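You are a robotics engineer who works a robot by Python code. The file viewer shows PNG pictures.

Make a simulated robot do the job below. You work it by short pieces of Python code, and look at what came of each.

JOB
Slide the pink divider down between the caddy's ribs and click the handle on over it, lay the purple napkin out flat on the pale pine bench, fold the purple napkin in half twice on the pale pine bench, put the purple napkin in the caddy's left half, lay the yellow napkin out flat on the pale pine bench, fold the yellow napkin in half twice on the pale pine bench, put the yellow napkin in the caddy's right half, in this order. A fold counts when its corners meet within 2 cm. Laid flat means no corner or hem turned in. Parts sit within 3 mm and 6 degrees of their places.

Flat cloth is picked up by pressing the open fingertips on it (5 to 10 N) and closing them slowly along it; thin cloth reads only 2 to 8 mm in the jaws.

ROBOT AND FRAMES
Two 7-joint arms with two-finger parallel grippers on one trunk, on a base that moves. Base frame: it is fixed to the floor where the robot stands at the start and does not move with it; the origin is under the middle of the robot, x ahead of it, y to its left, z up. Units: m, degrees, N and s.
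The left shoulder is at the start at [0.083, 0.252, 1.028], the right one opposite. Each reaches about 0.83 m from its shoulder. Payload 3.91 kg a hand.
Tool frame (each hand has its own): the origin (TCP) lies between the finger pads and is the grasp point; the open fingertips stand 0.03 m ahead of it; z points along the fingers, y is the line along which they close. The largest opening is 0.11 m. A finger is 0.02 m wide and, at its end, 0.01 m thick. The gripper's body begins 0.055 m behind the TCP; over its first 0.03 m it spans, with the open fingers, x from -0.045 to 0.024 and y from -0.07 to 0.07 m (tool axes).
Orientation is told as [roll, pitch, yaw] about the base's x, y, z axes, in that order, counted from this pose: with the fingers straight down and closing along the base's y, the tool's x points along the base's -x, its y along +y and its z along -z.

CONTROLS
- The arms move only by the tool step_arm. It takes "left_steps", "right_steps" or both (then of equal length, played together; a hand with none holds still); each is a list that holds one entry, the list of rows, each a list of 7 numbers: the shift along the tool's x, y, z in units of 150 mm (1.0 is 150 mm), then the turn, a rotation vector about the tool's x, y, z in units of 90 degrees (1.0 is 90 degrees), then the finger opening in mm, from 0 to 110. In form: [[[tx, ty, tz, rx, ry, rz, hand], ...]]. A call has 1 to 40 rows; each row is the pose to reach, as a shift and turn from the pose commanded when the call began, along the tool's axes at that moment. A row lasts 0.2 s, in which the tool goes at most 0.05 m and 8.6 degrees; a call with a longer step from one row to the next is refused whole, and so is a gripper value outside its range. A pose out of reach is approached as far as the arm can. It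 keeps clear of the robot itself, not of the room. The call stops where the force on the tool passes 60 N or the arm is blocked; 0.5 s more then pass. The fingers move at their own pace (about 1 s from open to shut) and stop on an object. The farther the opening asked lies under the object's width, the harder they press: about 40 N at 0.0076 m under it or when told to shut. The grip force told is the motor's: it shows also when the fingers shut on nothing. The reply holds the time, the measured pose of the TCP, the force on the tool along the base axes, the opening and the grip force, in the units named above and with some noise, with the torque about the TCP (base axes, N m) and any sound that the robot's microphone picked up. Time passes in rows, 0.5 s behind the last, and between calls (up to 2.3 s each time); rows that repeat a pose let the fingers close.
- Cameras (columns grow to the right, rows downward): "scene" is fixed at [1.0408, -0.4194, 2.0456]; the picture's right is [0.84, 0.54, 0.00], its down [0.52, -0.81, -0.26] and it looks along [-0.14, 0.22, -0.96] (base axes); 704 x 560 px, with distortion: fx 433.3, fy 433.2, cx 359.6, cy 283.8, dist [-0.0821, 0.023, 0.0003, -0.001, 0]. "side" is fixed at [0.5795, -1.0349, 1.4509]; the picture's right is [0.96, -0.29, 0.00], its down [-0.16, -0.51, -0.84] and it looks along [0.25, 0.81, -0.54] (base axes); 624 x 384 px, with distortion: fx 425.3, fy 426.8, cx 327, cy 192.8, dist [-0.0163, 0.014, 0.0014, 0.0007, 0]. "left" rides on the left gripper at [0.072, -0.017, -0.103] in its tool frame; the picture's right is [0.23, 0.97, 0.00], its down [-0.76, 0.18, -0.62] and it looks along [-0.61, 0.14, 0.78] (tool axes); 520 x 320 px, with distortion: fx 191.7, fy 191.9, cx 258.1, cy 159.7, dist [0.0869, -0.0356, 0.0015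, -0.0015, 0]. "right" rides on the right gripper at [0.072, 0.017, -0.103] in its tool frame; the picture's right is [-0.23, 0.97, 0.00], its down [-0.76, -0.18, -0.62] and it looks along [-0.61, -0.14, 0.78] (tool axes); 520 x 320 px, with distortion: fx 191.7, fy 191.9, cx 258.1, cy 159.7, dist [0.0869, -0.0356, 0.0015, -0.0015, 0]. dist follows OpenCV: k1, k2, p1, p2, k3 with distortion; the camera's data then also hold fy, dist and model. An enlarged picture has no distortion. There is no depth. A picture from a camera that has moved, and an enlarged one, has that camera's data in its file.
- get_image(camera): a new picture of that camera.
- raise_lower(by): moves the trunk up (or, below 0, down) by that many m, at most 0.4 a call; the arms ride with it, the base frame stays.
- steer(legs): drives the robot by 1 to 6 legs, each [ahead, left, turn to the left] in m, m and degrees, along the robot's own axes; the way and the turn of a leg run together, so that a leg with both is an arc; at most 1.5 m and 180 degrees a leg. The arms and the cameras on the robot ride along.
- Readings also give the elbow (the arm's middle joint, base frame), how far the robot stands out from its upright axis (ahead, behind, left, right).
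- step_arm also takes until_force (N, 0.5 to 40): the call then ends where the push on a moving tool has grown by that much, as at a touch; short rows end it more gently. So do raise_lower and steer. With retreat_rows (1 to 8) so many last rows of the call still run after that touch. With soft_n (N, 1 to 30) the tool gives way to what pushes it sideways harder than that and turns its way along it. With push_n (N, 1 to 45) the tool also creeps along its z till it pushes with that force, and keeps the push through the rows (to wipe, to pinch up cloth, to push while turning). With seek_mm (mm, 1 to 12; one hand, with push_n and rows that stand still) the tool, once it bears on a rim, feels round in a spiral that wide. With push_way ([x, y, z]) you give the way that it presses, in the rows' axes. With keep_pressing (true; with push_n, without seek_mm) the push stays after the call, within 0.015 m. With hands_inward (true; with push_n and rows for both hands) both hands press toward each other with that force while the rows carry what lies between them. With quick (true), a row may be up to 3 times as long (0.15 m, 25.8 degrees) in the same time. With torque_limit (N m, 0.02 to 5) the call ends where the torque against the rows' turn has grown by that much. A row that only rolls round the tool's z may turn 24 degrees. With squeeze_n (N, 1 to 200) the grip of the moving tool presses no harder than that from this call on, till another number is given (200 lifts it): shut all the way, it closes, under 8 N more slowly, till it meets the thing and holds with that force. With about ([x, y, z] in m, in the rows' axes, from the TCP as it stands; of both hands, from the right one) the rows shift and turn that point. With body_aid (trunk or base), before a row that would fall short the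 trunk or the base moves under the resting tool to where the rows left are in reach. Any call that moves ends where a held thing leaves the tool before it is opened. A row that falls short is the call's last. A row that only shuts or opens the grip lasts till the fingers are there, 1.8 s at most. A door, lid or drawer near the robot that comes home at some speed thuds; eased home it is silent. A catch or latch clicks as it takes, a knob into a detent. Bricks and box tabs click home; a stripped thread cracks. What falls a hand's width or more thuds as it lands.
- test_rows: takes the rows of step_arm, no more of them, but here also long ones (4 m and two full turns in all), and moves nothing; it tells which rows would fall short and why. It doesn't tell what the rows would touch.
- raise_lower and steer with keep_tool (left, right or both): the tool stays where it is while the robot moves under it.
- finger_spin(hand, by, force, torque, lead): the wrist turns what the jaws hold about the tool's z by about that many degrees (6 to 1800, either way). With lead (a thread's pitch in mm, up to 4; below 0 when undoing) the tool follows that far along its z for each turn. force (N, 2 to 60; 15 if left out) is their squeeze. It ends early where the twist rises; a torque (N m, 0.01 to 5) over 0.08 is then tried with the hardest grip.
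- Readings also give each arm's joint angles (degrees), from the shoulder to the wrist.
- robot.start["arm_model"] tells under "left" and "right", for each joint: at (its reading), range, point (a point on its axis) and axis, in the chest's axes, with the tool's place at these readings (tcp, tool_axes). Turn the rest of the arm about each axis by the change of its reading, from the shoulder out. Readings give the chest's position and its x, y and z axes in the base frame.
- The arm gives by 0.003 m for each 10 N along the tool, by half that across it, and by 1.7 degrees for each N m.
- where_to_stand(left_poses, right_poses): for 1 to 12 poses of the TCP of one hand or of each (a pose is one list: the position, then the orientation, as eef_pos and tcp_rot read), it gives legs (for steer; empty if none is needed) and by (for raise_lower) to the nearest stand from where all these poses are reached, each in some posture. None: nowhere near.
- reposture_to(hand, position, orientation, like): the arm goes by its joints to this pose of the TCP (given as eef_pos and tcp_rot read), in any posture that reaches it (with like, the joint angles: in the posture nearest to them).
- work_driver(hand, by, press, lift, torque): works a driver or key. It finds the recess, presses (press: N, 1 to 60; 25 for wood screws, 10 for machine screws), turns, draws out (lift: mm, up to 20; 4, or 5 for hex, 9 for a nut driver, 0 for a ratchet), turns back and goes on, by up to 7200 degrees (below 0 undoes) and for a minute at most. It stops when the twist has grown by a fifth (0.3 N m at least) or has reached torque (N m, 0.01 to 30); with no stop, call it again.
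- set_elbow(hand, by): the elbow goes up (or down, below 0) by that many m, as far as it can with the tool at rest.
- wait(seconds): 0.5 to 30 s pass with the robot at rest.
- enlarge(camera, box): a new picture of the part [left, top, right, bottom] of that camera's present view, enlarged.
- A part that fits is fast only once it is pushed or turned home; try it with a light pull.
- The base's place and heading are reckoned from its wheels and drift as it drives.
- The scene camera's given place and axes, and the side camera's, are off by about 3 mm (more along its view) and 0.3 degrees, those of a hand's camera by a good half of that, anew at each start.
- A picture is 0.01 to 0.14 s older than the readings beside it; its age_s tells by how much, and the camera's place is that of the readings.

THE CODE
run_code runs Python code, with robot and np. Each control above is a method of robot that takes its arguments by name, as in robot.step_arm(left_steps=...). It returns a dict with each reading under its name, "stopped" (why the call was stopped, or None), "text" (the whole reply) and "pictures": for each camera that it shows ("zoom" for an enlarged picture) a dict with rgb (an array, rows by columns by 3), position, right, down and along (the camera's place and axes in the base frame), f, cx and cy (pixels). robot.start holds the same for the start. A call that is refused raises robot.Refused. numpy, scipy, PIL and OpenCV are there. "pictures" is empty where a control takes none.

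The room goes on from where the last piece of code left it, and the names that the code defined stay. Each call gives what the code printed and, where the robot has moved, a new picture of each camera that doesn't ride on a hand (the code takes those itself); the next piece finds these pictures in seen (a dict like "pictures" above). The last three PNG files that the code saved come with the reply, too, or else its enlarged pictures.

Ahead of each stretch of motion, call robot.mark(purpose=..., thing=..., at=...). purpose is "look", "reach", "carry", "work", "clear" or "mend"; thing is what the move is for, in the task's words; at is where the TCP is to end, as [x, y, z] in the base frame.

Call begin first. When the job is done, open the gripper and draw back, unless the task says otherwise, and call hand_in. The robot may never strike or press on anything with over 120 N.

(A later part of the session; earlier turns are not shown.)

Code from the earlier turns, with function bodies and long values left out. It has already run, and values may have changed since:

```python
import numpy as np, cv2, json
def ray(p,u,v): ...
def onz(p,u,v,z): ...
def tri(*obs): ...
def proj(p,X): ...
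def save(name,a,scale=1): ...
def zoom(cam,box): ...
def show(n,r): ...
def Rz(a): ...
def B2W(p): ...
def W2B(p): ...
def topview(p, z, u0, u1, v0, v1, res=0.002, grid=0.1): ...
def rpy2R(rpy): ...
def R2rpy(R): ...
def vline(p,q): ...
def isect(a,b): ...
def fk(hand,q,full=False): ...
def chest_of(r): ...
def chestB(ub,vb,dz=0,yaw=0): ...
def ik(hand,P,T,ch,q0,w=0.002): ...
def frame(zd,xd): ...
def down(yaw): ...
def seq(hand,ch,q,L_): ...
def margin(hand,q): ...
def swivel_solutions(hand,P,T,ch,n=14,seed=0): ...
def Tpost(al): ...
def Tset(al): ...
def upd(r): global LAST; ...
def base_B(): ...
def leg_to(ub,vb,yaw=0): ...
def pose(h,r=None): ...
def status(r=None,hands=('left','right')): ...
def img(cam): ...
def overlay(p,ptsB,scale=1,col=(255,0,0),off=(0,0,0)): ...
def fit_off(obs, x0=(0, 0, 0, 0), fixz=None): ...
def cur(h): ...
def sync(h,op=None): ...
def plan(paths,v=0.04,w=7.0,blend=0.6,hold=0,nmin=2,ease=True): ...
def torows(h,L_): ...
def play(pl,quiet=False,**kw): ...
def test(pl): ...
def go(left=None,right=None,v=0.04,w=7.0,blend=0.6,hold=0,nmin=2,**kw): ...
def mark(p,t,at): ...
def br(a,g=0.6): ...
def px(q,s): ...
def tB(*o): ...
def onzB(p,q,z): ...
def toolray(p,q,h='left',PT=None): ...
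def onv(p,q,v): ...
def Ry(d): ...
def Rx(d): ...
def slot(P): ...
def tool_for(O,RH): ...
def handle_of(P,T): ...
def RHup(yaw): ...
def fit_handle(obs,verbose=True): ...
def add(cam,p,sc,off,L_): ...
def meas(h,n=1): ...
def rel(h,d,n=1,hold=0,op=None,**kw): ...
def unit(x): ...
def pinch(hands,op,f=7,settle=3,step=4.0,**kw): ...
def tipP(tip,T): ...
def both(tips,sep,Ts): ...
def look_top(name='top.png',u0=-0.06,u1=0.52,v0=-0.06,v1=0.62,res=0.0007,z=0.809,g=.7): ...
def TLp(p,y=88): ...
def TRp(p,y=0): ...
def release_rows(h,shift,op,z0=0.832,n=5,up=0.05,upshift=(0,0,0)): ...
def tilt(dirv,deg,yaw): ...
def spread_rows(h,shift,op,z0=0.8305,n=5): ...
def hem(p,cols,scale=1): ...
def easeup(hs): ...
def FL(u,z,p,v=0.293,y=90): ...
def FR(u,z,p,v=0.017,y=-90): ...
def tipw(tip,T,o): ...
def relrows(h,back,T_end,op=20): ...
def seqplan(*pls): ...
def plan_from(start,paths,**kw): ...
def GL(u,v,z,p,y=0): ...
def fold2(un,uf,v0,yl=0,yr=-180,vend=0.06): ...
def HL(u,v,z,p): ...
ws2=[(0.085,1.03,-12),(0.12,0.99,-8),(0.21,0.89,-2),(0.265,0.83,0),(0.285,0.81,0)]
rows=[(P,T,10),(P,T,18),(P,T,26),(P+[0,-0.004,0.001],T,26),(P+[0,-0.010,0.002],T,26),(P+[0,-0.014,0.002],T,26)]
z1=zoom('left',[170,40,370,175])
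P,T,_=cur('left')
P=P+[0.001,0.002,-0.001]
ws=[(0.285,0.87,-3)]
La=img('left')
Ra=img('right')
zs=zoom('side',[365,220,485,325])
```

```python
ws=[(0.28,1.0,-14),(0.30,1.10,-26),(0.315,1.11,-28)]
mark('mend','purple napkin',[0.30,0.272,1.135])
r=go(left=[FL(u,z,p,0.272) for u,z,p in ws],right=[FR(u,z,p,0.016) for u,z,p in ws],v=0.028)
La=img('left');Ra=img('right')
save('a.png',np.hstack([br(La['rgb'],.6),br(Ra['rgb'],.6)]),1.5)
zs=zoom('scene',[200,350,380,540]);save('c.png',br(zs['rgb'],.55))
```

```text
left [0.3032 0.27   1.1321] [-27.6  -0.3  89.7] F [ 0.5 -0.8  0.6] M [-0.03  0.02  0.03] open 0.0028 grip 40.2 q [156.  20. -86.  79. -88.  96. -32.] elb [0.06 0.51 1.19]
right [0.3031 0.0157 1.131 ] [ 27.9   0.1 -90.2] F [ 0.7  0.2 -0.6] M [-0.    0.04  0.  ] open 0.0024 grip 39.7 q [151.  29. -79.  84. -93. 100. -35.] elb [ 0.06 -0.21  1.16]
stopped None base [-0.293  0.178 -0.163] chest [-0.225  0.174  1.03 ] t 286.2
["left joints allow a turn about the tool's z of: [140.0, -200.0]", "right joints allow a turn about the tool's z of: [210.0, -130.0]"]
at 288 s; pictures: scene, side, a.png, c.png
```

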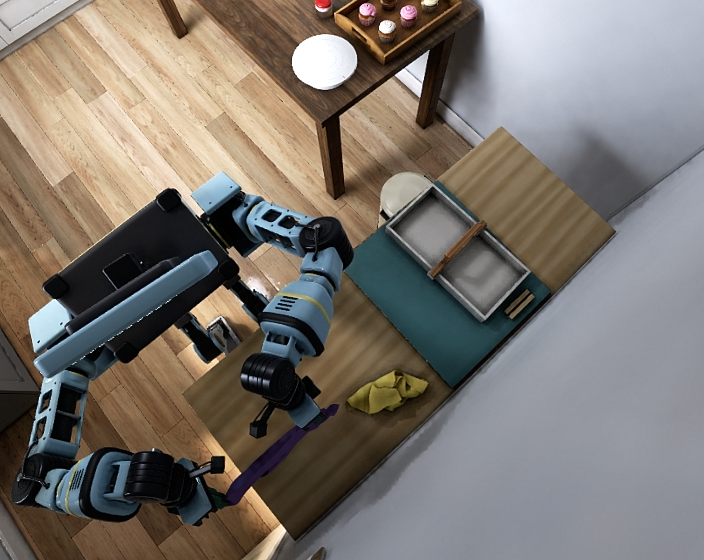

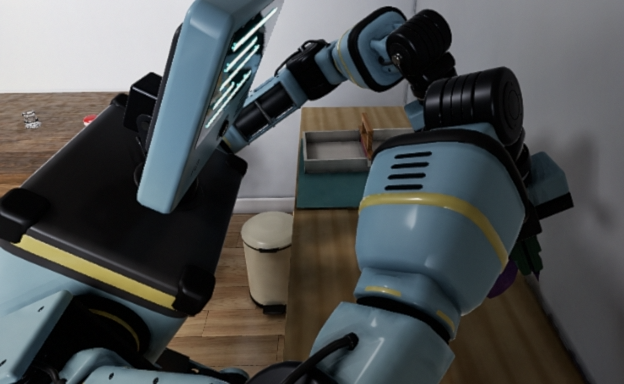

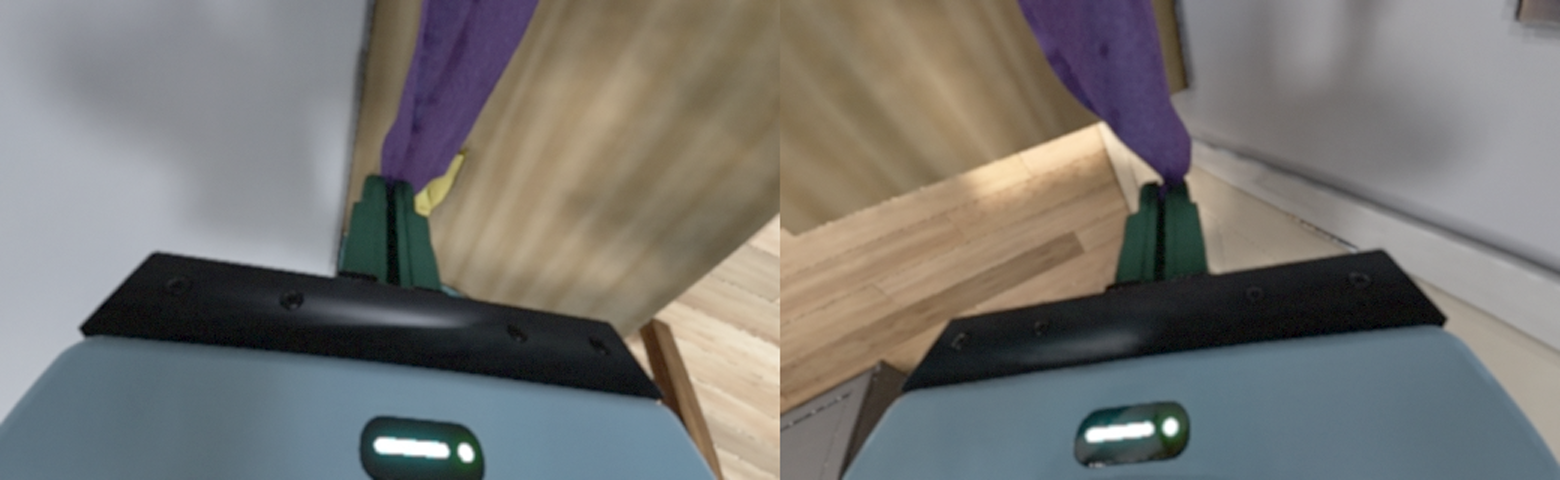

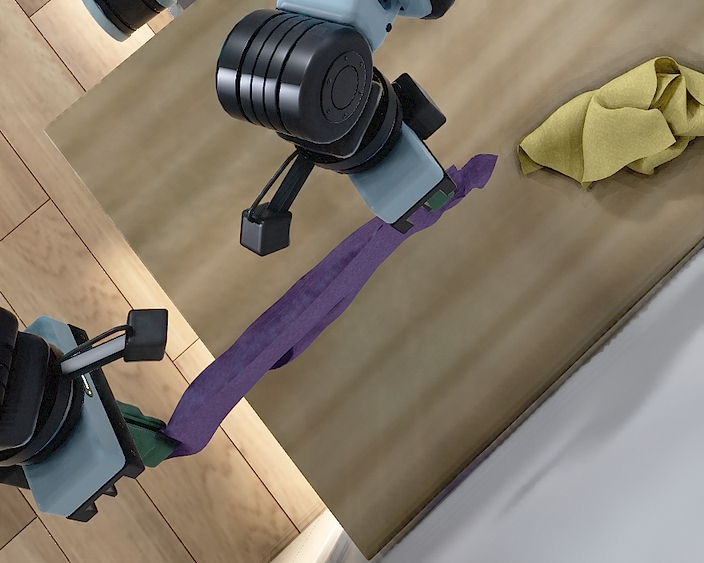

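```python
ws=[(0.36,1.085,-28),(0.335,1.035,-27),(0.22,0.925,-17),(0.15,0.88,-10)]
Lw=[FL(u,z,p,0.273) for u,z,p in ws];Rw=[FR(u,z,p,0.016) for u,z,p in ws]
mark('mend','purple napkin',Lw[-1][0])
r=go(left=Lw,right=Rw,v=0.025)
La=img('left');Ra=img('right')
save('a.png',np.hstack([br(La['rgb'],.6),br(Ra['rgb'],.6)]),1.5)
p=look_top(u0=0.0,u1=0.42,v0=-0.04,v1=0.38,res=0.0005)
```

```text
left [0.145  0.274  0.9026] [-9.7 -0.2 89.8] F [-1.3  0.5  0.6] M [-0.01 -0.02  0.  ] open 0.0028 grip 40.2 q [140.  32. -93. 122. -86.  87.  -1.] elb [0.08 0.58 1.1 ]
right [0.1445 0.0149 0.9053] [  9.8   0.  -90.2] F [-0.7  0.2 -0.3] M [-0.04 -0.04  0.  ] open 0.0025 grip 39.0 q [132.  43. -84. 127. -89.  95.  -7.] elb [ 0.05 -0.28  1.06]
stopped None base [-0.293  0.177 -0.163] chest [-0.225  0.174  1.032] t 291.4
["left joints allow a turn about the tool's z of: [170.0, -170.0]", "right joints allow a turn about the tool's z of: [180.0, -160.0]"]
at 291 s; pictures: scene, side, a.png, top.png
```

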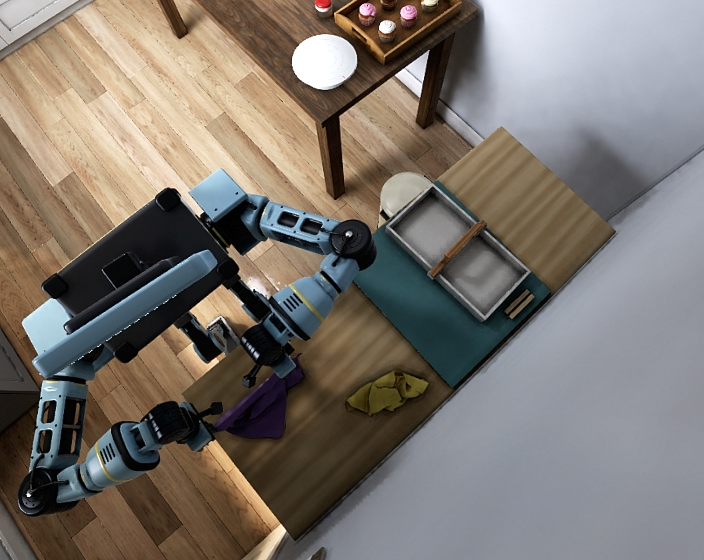

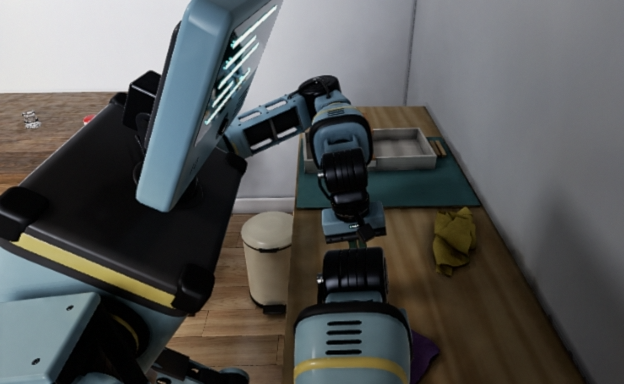

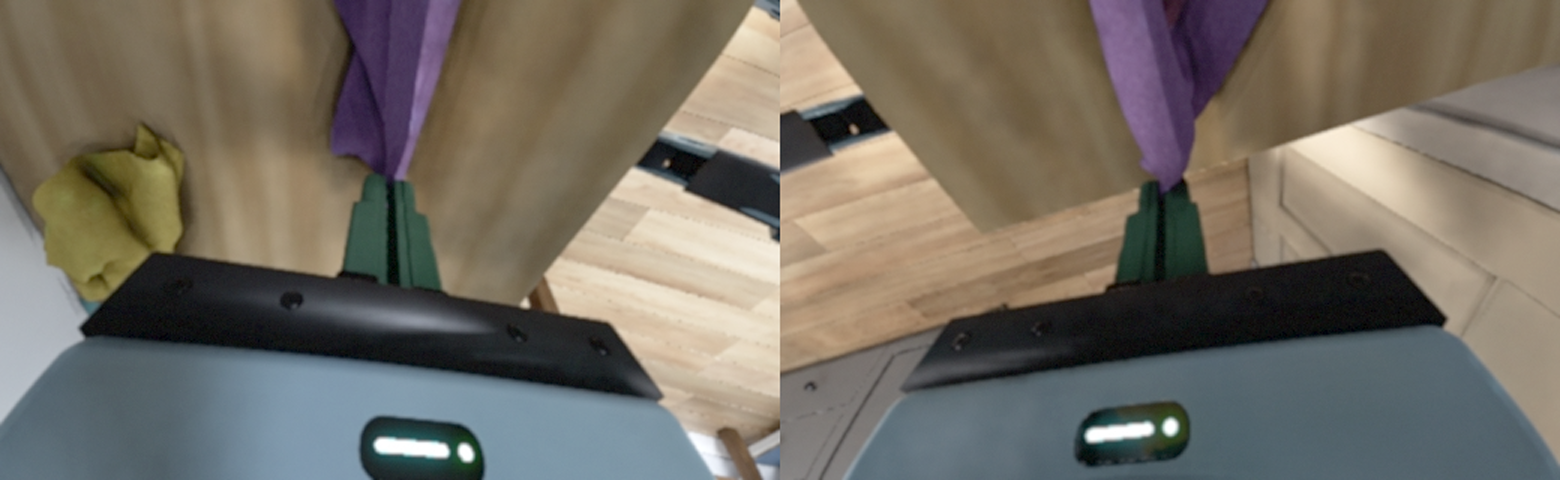

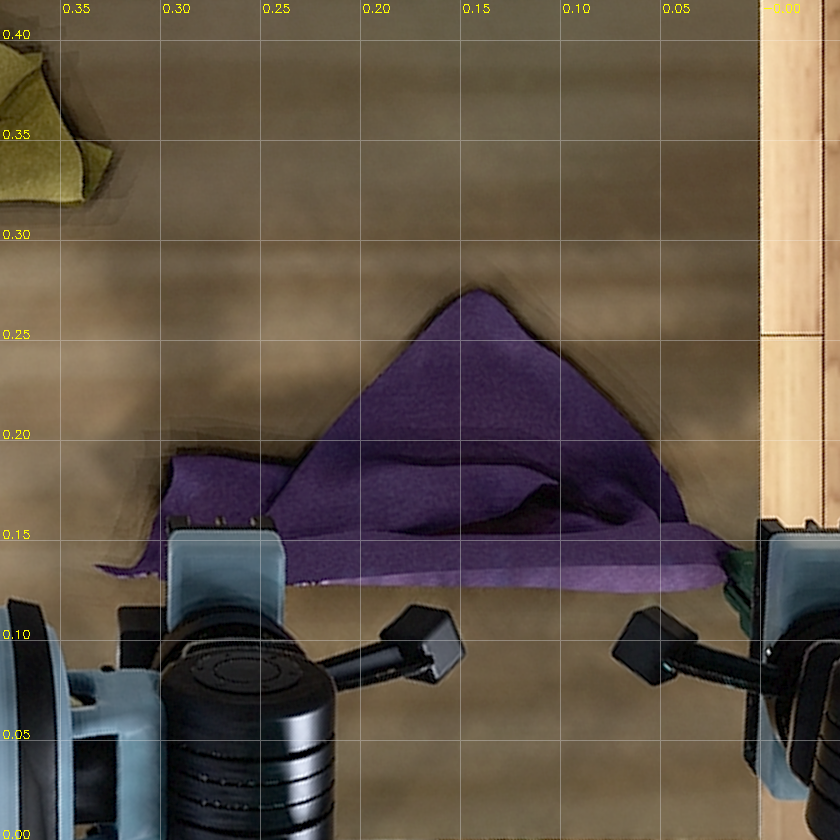

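```python
zs=zoom('scene',[250,400,300,450]);save('c.png',br(zs['rgb'],.45),1.0)
zs=zoom('side',[400,320,460,384]);save('s.png',br(zs['rgb'],.45),1.5)
zs=zoom('scene',[270,340,320,390]);save('d.png',br(zs['rgb'],.45),1.0)
```

```text
at 291 s; pictures: c.png, s.png, d.png
```

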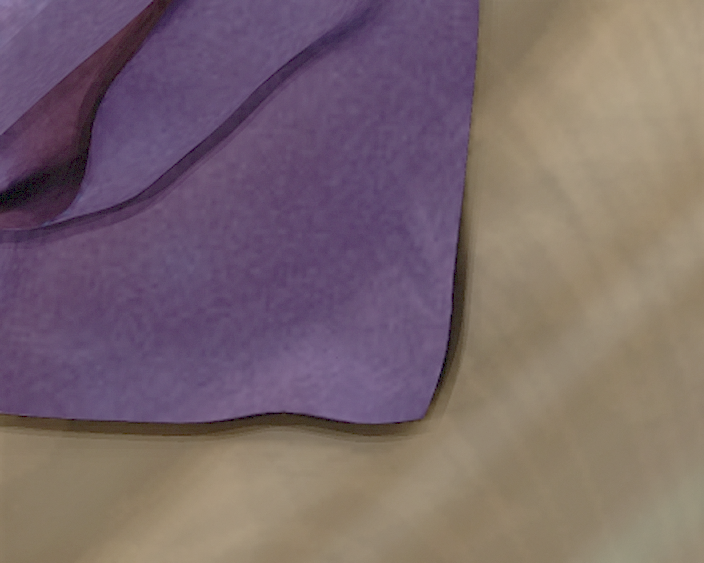

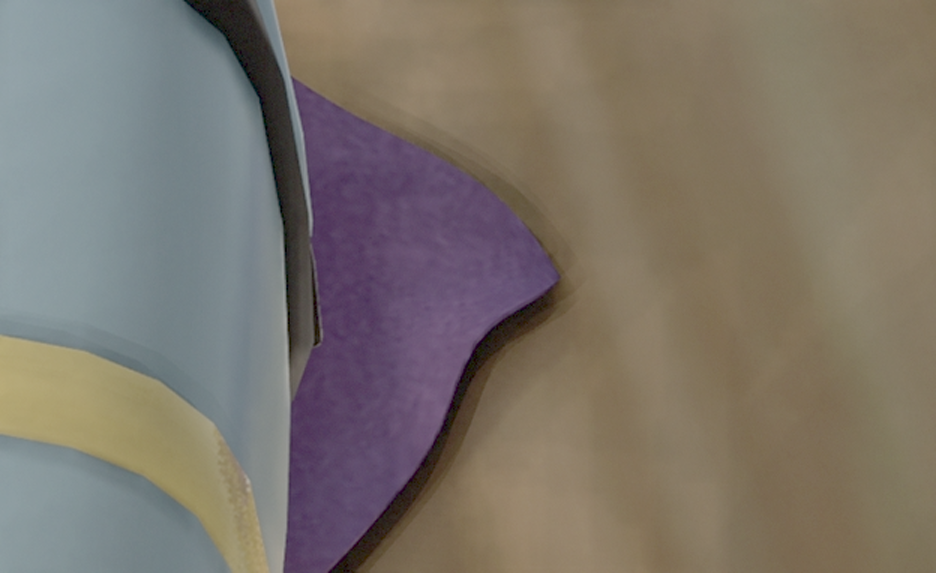

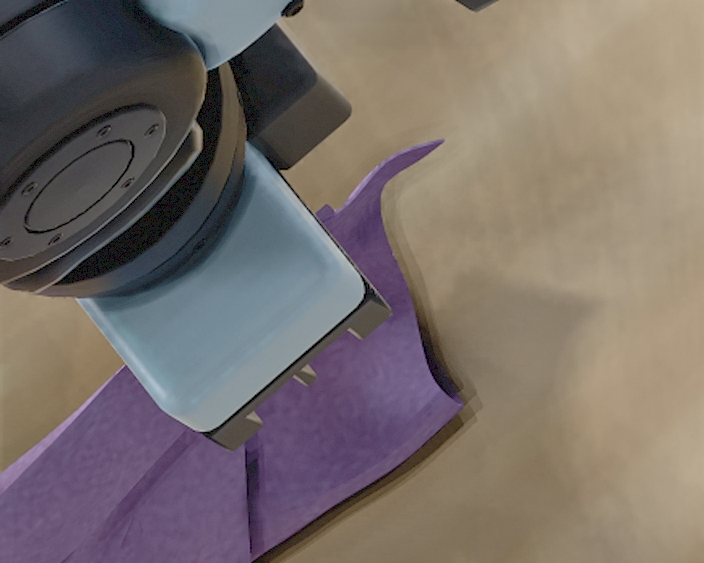

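```python
ws=[(0.115,0.845,-14),(0.095,0.815,-18)]
mark('mend','purple napkin',[0.095,0.273,0.843])
go(left=[FL(u,z,p,0.273) for u,z,p in ws],right=[FR(u,z,p,0.016) for u,z,p in ws],v=0.02,quiet=True)
A_={h:relrows(h,(-1,0,0),None,op=26) for h in ('left','right')}
Lw=[tipw([0.085,0.273,0.835],Ry(-12)@down(90),30),tipw([0.085,0.29,0.86],down(105),42),([0.095,0.315,0.885],down(125),42)]
Rw=[tipw([0.085,0.016,0.835],Ry(-12)@down(-90),30),tipw([0.12,0.04,0.865],down(-80),42),([0.215,0.118,0.872],down(-50),42)]
B_=plan_from(A_,{'left':Lw,'right':Rw},v=[0.012,0.025,0.03],w=7.5)
pl=seqplan(A_,B_);test(pl)
mark('mend','purple napkin corners',[0.215,0.118,0.872])
r=play(pl)
La=img('left');Ra=img('right')
save('L.png',br(La['rgb'],.6),2);save('R.png',br(Ra['rgb'],.6),2)
p=look_top(u0=0.0,u1=0.42,v0=-0.04,v1=0.42,res=0.0005)
```

```text
15 rows: every row is in reach
left [0.0961 0.3143 0.883 ] [  0.4  -0.3 124.6] F [ 0.1 -0.3  0.2] M [ 0.   -0.01 -0.02] open 0.0425 grip 0.1 q [139.  40. -95. 129. -78.  87.  32.] elb [0.05 0.62 1.09]
right [0.2144 0.1169 0.866 ] [ -0.1   0.3 -50.2] F [-0.5 -0.3 -0.2] M [-0.02 -0.01  0.01] open 0.0424 grip 0.1 q [127.  22. -86.  98. -87.  94. -54.] elb [ 0.11 -0.18  1.03]
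stopped None base [-0.293  0.177 -0.163] chest [-0.224  0.174  1.032] t 297.1
["left joints allow a turn about the tool's z of: [200.0, -140.0]", "right joints allow a turn about the tool's z of: [250.0, -110.0]"]
at 297 s; pictures: scene, side, L.png, R.png, top.png
```

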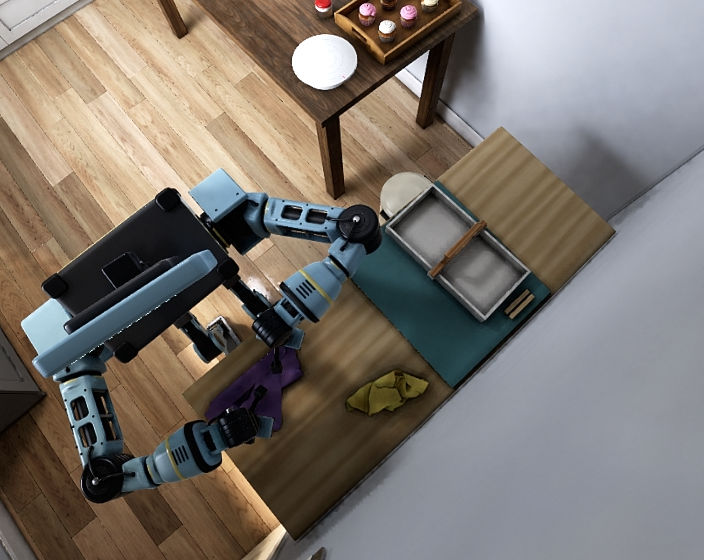

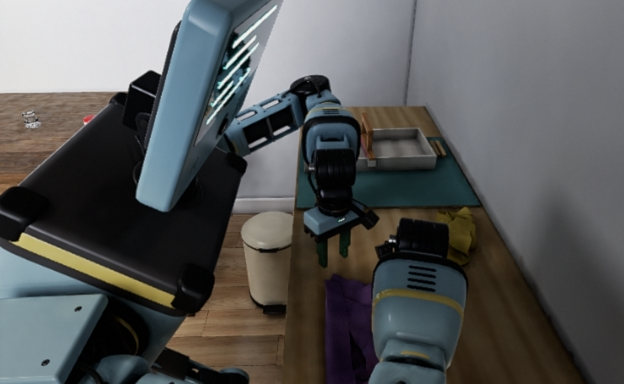

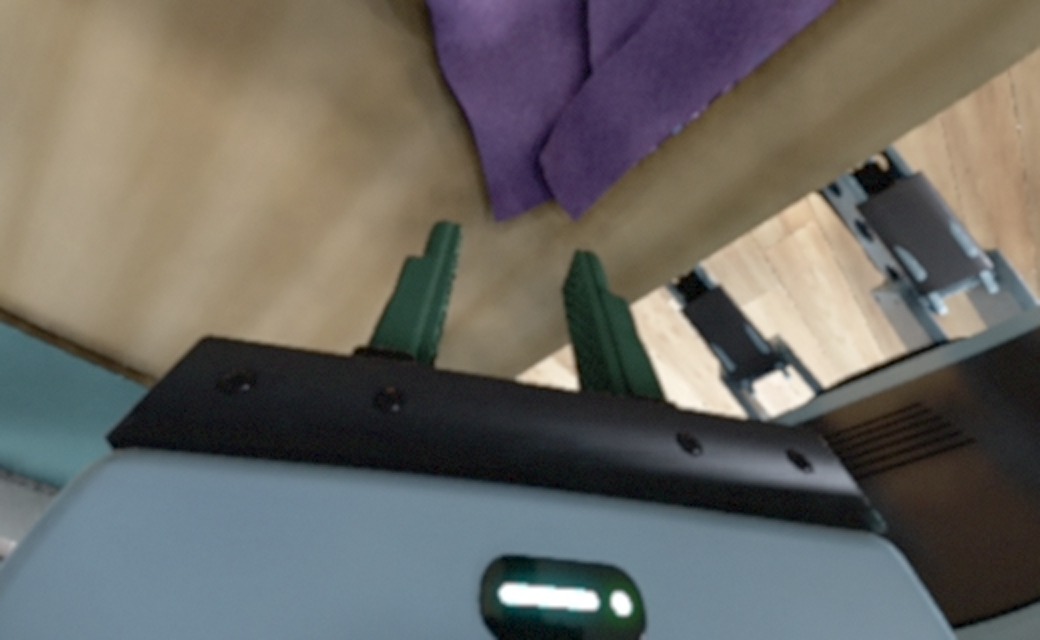

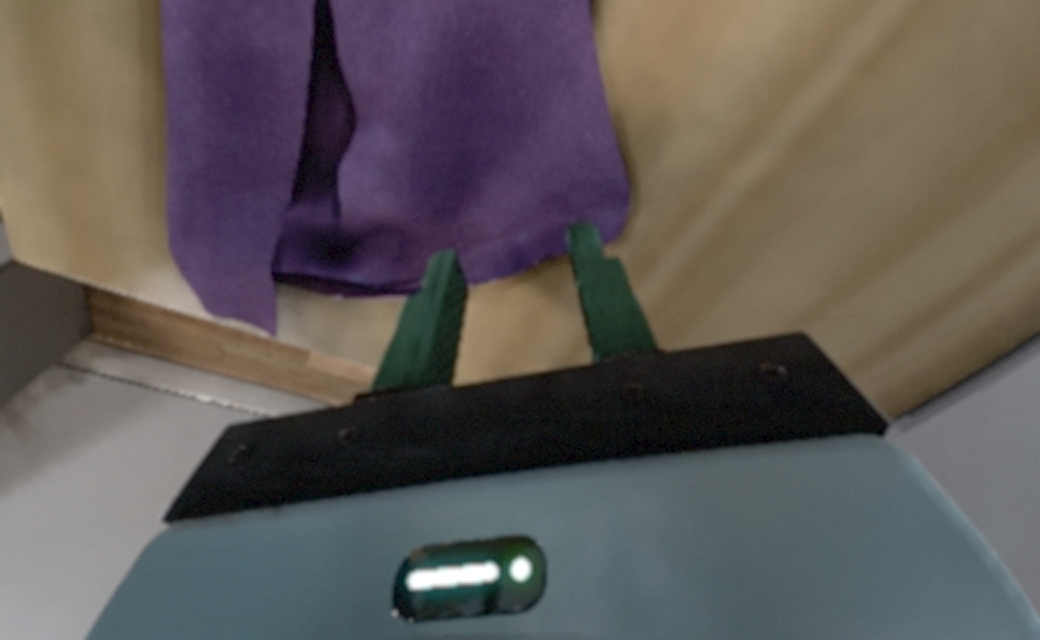

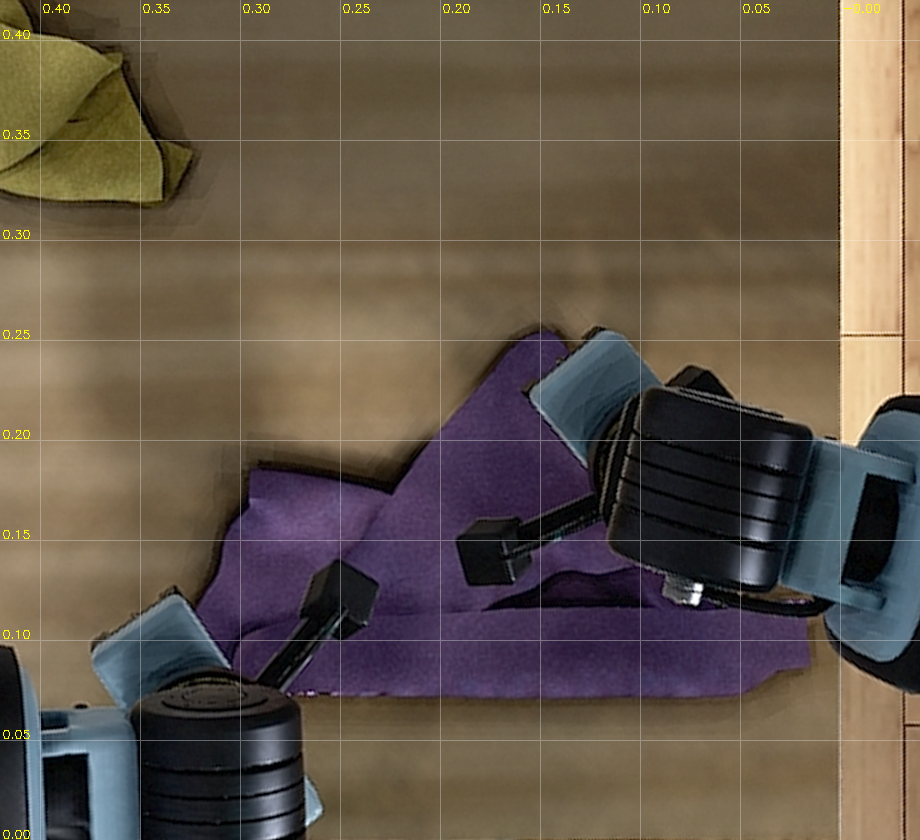

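```python
z=zoom('right',[255,55,345,135]);save('z1.png',br(z['rgb'],.5),2)
z=zoom('left',[205,0,345,125]);save('z2.png',br(z['rgb'],.5),2)
z=zoom('right',[70,80,240,180]);save('z3.png',br(z['rgb'],.5),2)
```

```text
at 297 s; pictures: z1.png, z2.png, z3.png
```

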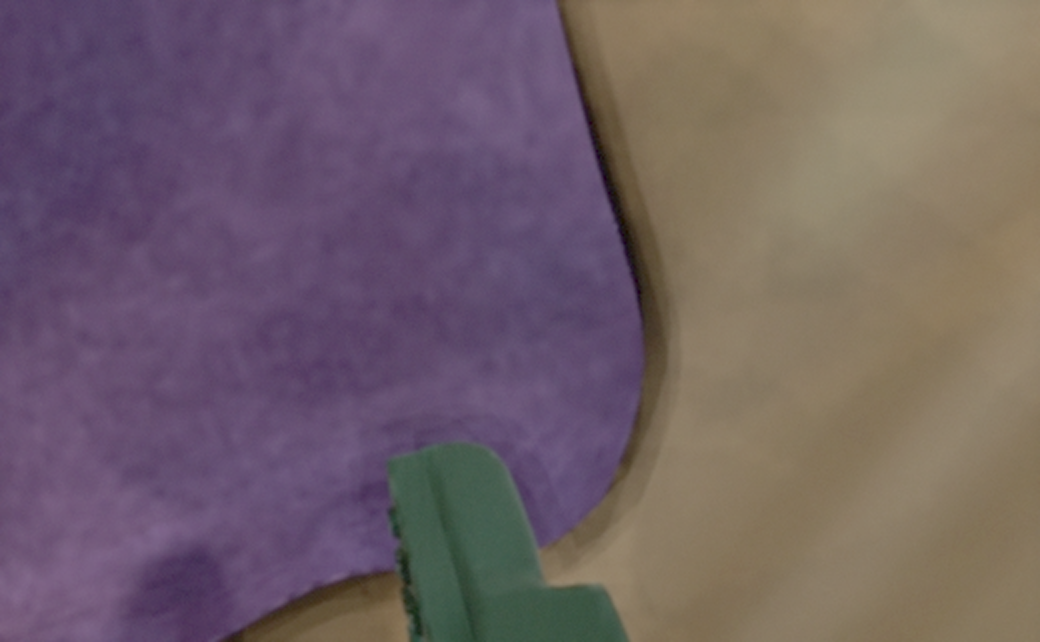

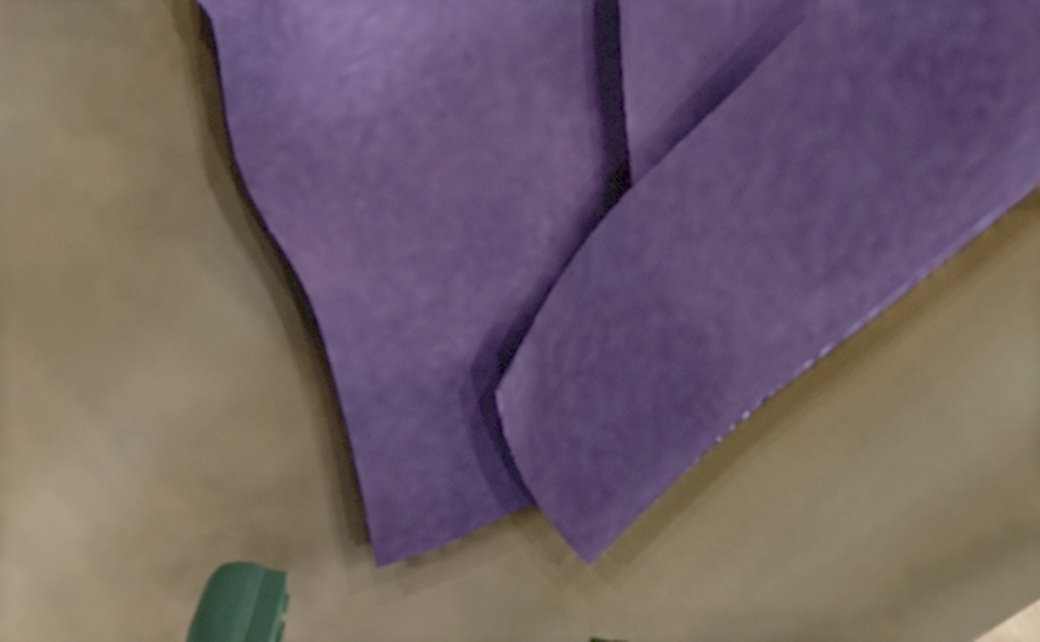

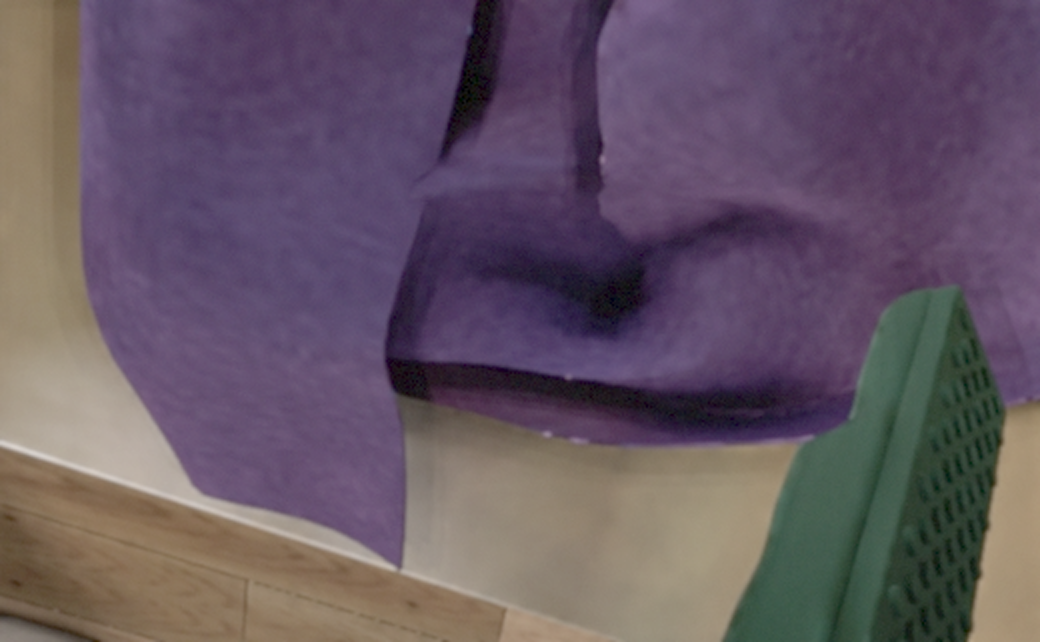

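```python
for q in [(275,335),(205,315),(168,250),(272,270),(295,190),(310,60),(163,100)]: print(q,np.round(onzB(Ra,px(q,2),0.805),4))
def HR(u,v,z,p,o=0): T=Rx(p)@down(-90);return (tipP([u,v,z],T),T,o)
def HL(u,v,z,p,o=0): T=Rx(p)@down(90);return (tipP([u,v,z],T),T,o)
a={'left':[HL(0.089,0.25,0.86,0,42),HL(0.089,0.25,0.86,0,42),HL(0.089,0.145,0.84,0,42),HL(0.089,0.145,0.802,0),HL(0.12,0.2,0.95,-18),HL(0.19,0.33,1.07,-20),HL(0.24,0.32,0.95,-15),HL(0.25,0.15,0.81,0)],
   'right':[HR(0.093,0.02,0.84,0,42),HR(0.093,0.02,0.802,0),HR(0.093,0.02,0.81,35),HR(0.093,0.02,0.81,35),HR(0.124,0.075,0.95,22),HR(0.194,0.205,1.07,20),HR(0.244,0.195,0.95,25),HR(0.254,0.025,0.815,35)]}
test(a)
```

```text
(275, 335) [ 0.1229 -0.0041  0.805 ]
(205, 315) [ 0.0899 -0.0051  0.805 ]
(168, 250) [0.0748 0.0298 0.805 ]
(272, 270) [0.1172 0.0395 0.805 ]
(295, 190) [0.1219 0.0858 0.805 ]
(310, 60) [0.1211 0.1364 0.805 ]
(163, 100) [0.0757 0.099  0.805 ]
8 rows: every row is in reach
at 297 s; pictures: scene, side
```

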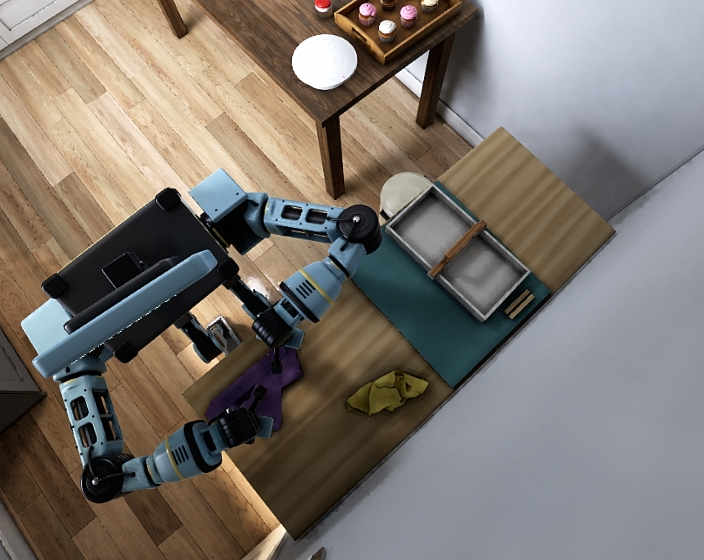

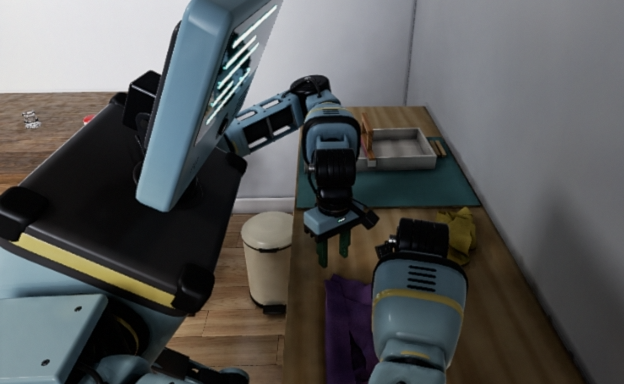

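```python
mark('mend','purple napkin corner',[0.091,0.013,0.831])
go(left=[HL(0.092,0.28,0.85,0,42),HL(0.09,0.25,0.85,0,42),HL(0.09,0.245,0.85,0,42)],right=[tipw([0.14,0.05,0.855],down(-72),42),HR(0.091,0.013,0.835,0,42),HR(0.091,0.013,0.811,0,42)],v=[0.035,0.03,0.015],quiet=True)
def pinch2(hs,op=42,f=7,settle=4):
    ops=[op]*settle+list(np.arange(op-4,14,-4))+[12]
    r=play({h:[(cur(h)[0],cur(h)[1],float(o)) for o in ops] for h in hs},push_n=f,quiet=True)
    return easeup(hs)
r=pinch2(('right',))
z=zoom('right',[170,30,350,165]);save('z1.png',br(z['rgb'],.5),1.6)
P,T=pose('right');tp=P+0.03*T[:,2]
mark('mend','purple napkin hem',[0.089,0.14,0.87])
r=go(left=[HL(0.09,0.22,0.85,0,42),HL(0.089,0.14,0.84,0,42)],right=[HR(tp[0],tp[1],0.812,28),HR(tp[0],tp[1],0.813,35)],v=0.03)
La=img('left');save('L.png',br(La['rgb'],.55),2)
```

```text
right [0.0912 0.0149 0.8352] [ -0.3   0.1 -90.1] F [ 0.1 -0.1  0.5] M [ 0.01 -0.02 -0.03] open 0.0025 grip 35.8 q [125.  45. -89. 132. -89.  91.  -3.] elb [ 0.04 -0.29  1.02]
stopped None base [-0.293  0.177 -0.163] chest [-0.225  0.175  1.031] t 304.2
["right joints allow a turn about the tool's z of: [170.0, -170.0]"]
left [0.0895 0.1419 0.8677] [ 0.2 -0.5 89.9] F [-0.5  0.4 -0.3] M [ 0.02 -0.04 -0.05] open 0.0425 grip 0.1 q [135.   8. -93. 110. -80.  85.  11.] elb [0.12 0.45 1.08]
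right [ 0.0899 -0.0029  0.8352] [ -0.5  34.6 -90.6] F [-0.2 -0.9  0.2] M [0.01 0.04 0.03] open 0.0025 grip 35.4 q [112.  69. -81. 135. -79.  60. -29.] elb [-0.06 -0.38  0.99]
stopped None base [-0.293  0.178 -0.163] chest [-0.225  0.175  1.032] t 306.4
["left joints allow a turn about the tool's z of: [180.0, -180.0]", "right joints allow a turn about the tool's z of: [200.0, -140.0]"]
at 306 s; pictures: scene, side, z1.png, L.png
```

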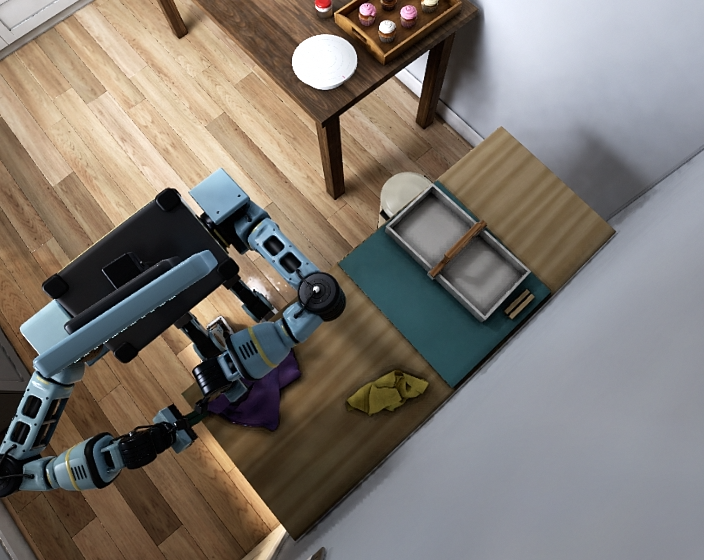

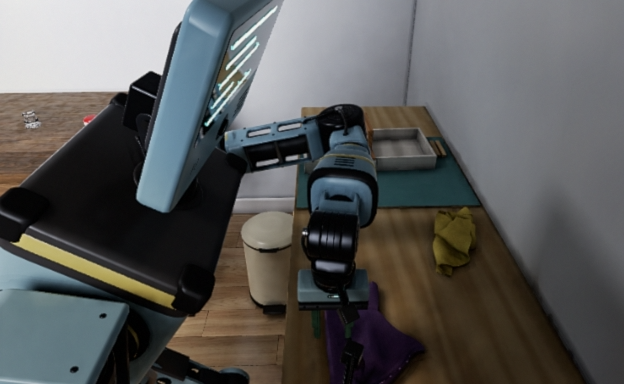

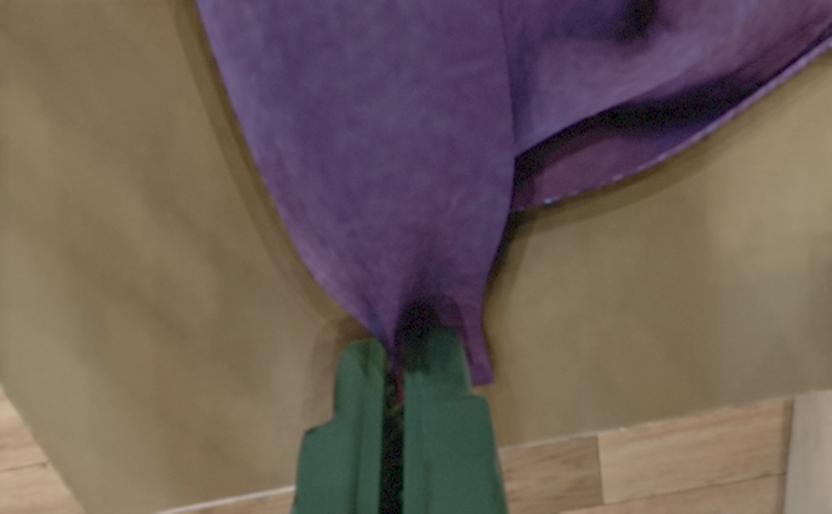

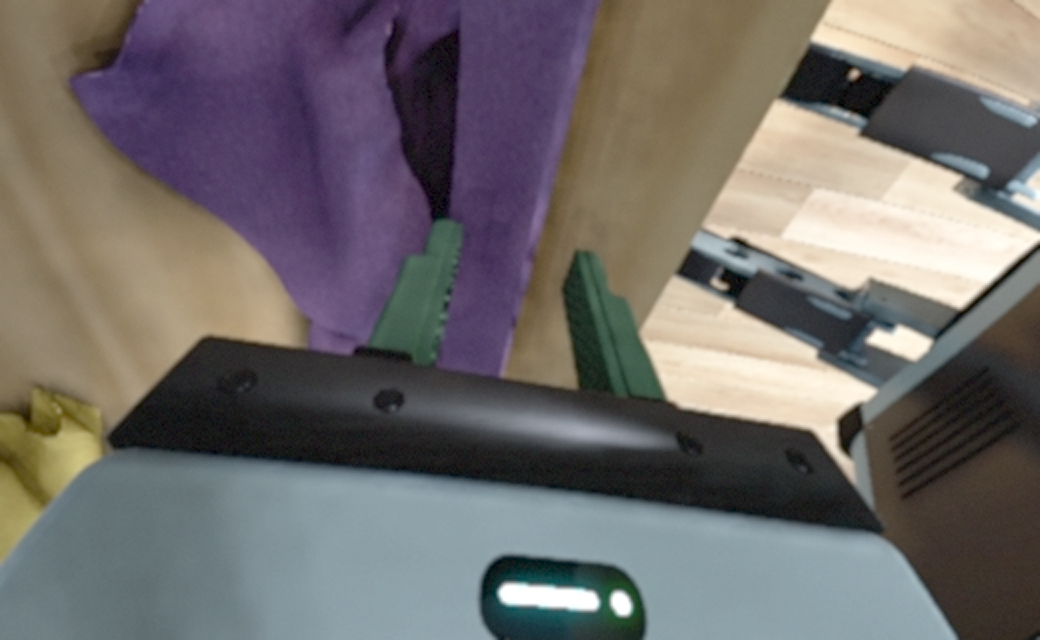

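```python
for q in [(457,150),(558,150),(455,200),(545,200)]: print(q,np.round(onzB(La,px(q,2),0.808),4))
hu=onzB(La,px((456,170),2),0.808)[0];uT=hu-0.032;print(uT)
mark('mend','purple napkin hem',[uT,0.135,0.831])
go(left=[([uT,0.135,0.841],down(90),42)],v=0.015,quiet=True)
r=pinch2(('left',))
z=zoom('left',[170,30,350,165]);save('z1.png',br(z['rgb'],.5),1.6)
zs=zoom('side',[280,270,440,384]);save('s.png',br(zs['rgb'],.5),1.3)
```

```text
(457, 150) [0.1189 0.1177 0.808 ]
(558, 150) [0.08   0.1086 0.808 ]
(455, 200) [0.1172 0.1379 0.808 ]
(545, 200) [0.0795 0.129  0.808 ]
0.0863289691833383
left [0.0882 0.1372 0.8399] [ 0.2 -0.2 89.8] F [1.6 0.8 9.9] M [ 0.02 -0.07 -0.02] open 0.002 grip 28.4 q [132.   8. -95. 110. -84.  83.  12.] elb [0.12 0.44 1.06]
stopped None base [-0.293  0.178 -0.163] chest [-0.225  0.175  1.032] t 312.2
["left joints allow a turn about the tool's z of: [180.0, -160.0]"]
at 312 s; pictures: scene, side, z1.png, s.png
```

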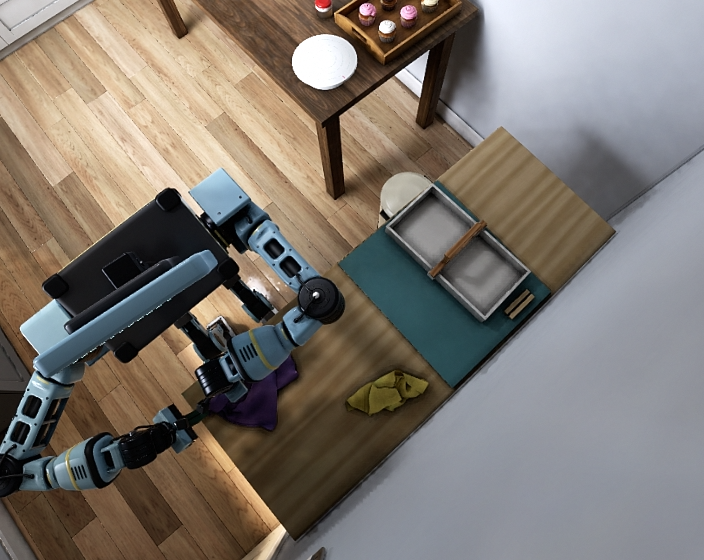

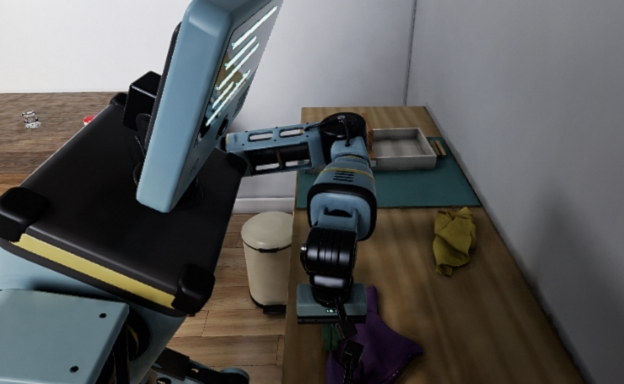

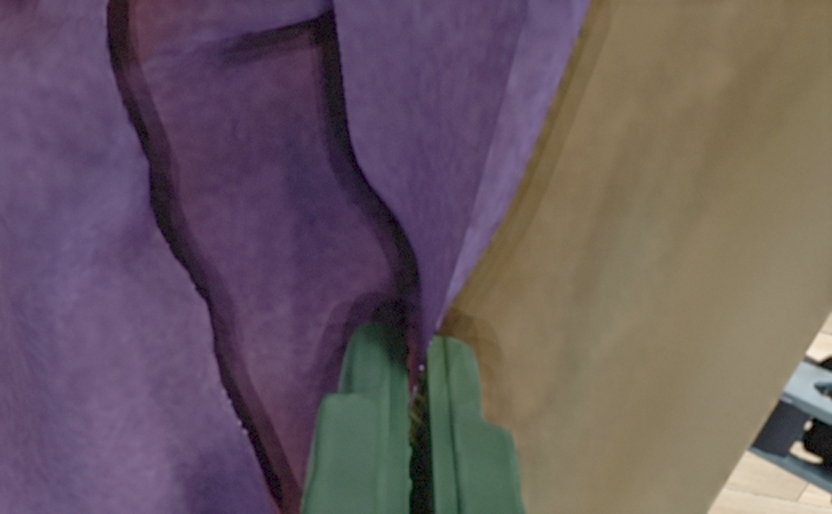

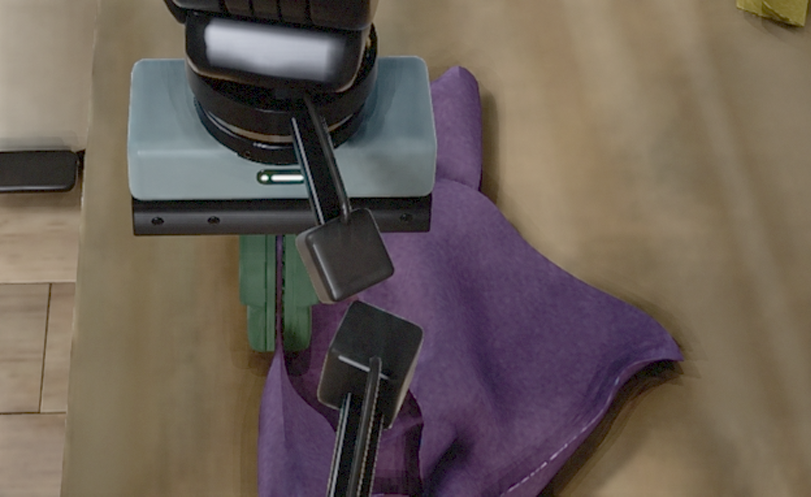

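```python
Lw=[HL(0.092,0.142,0.87,-8),HL(0.12,0.2,0.98,-18),HL(0.17,0.30,1.10,-22),HL(0.19,0.33,1.12,-22)]
Rw=[HR(0.094,0.021,0.875,30),HR(0.122,0.079,0.98,22),HR(0.172,0.179,1.10,20),HR(0.192,0.209,1.12,20)]
Lw2=[HL(0.22,0.335,1.02,-18),HL(0.238,0.32,0.945,-15),HL(0.25,0.20,0.84,-4),HL(0.245,0.15,0.812,0)]
Rw2=[HR(0.222,0.214,1.02,22),HR(0.24,0.199,0.945,25),HR(0.252,0.079,0.842,33),HR(0.247,0.029,0.816,35)]
test(plan({'left':Lw+Lw2,'right':Rw+Rw2},v=0.03))
mark('mend','purple napkin',Lw[-1][0])
r=go(left=Lw,right=Rw,v=0.03)
La=img('left');Ra=img('right')
save('a.png',np.hstack([br(La['rgb'],.6),br(Ra['rgb'],.6)]),1.5)
zs=zoom('scene',[200,320,360,480]);save('c.png',br(zs['rgb'],.55))
zs=zoom('side',[300,130,500,384]);save('s.png',br(zs['rgb'],.5),1.5)
```

```text
29 rows: every row is in reach
left [0.1894 0.3396 1.1438] [ 0.  21.7 90. ] F [0.  0.7 0.3] M [0.02 0.02 0.05] open 0.002 grip 28.3 q [147.  38. -68.  89. -59. 105. -25.] elb [0.05 0.61 1.14]
right [0.1947 0.1985 1.145 ] [ -0.3  19.8 -90.1] F [ 0.8 -0.2  0. ] M [-0.02  0.02 -0.04] open 0.0025 grip 35.9 q [151.  11. -73.  74. -62.  98. -16.] elb [ 0.09 -0.11  1.18]
stopped None base [-0.293  0.177 -0.163] chest [-0.225  0.175  1.033] t 316.0
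["left joints allow a turn about the tool's z of: [150.0, -200.0]", "right joints allow a turn about the tool's z of: [200.0, -160.0]"]
at 319 s; pictures: scene, side, a.png, c.png, s.png
```

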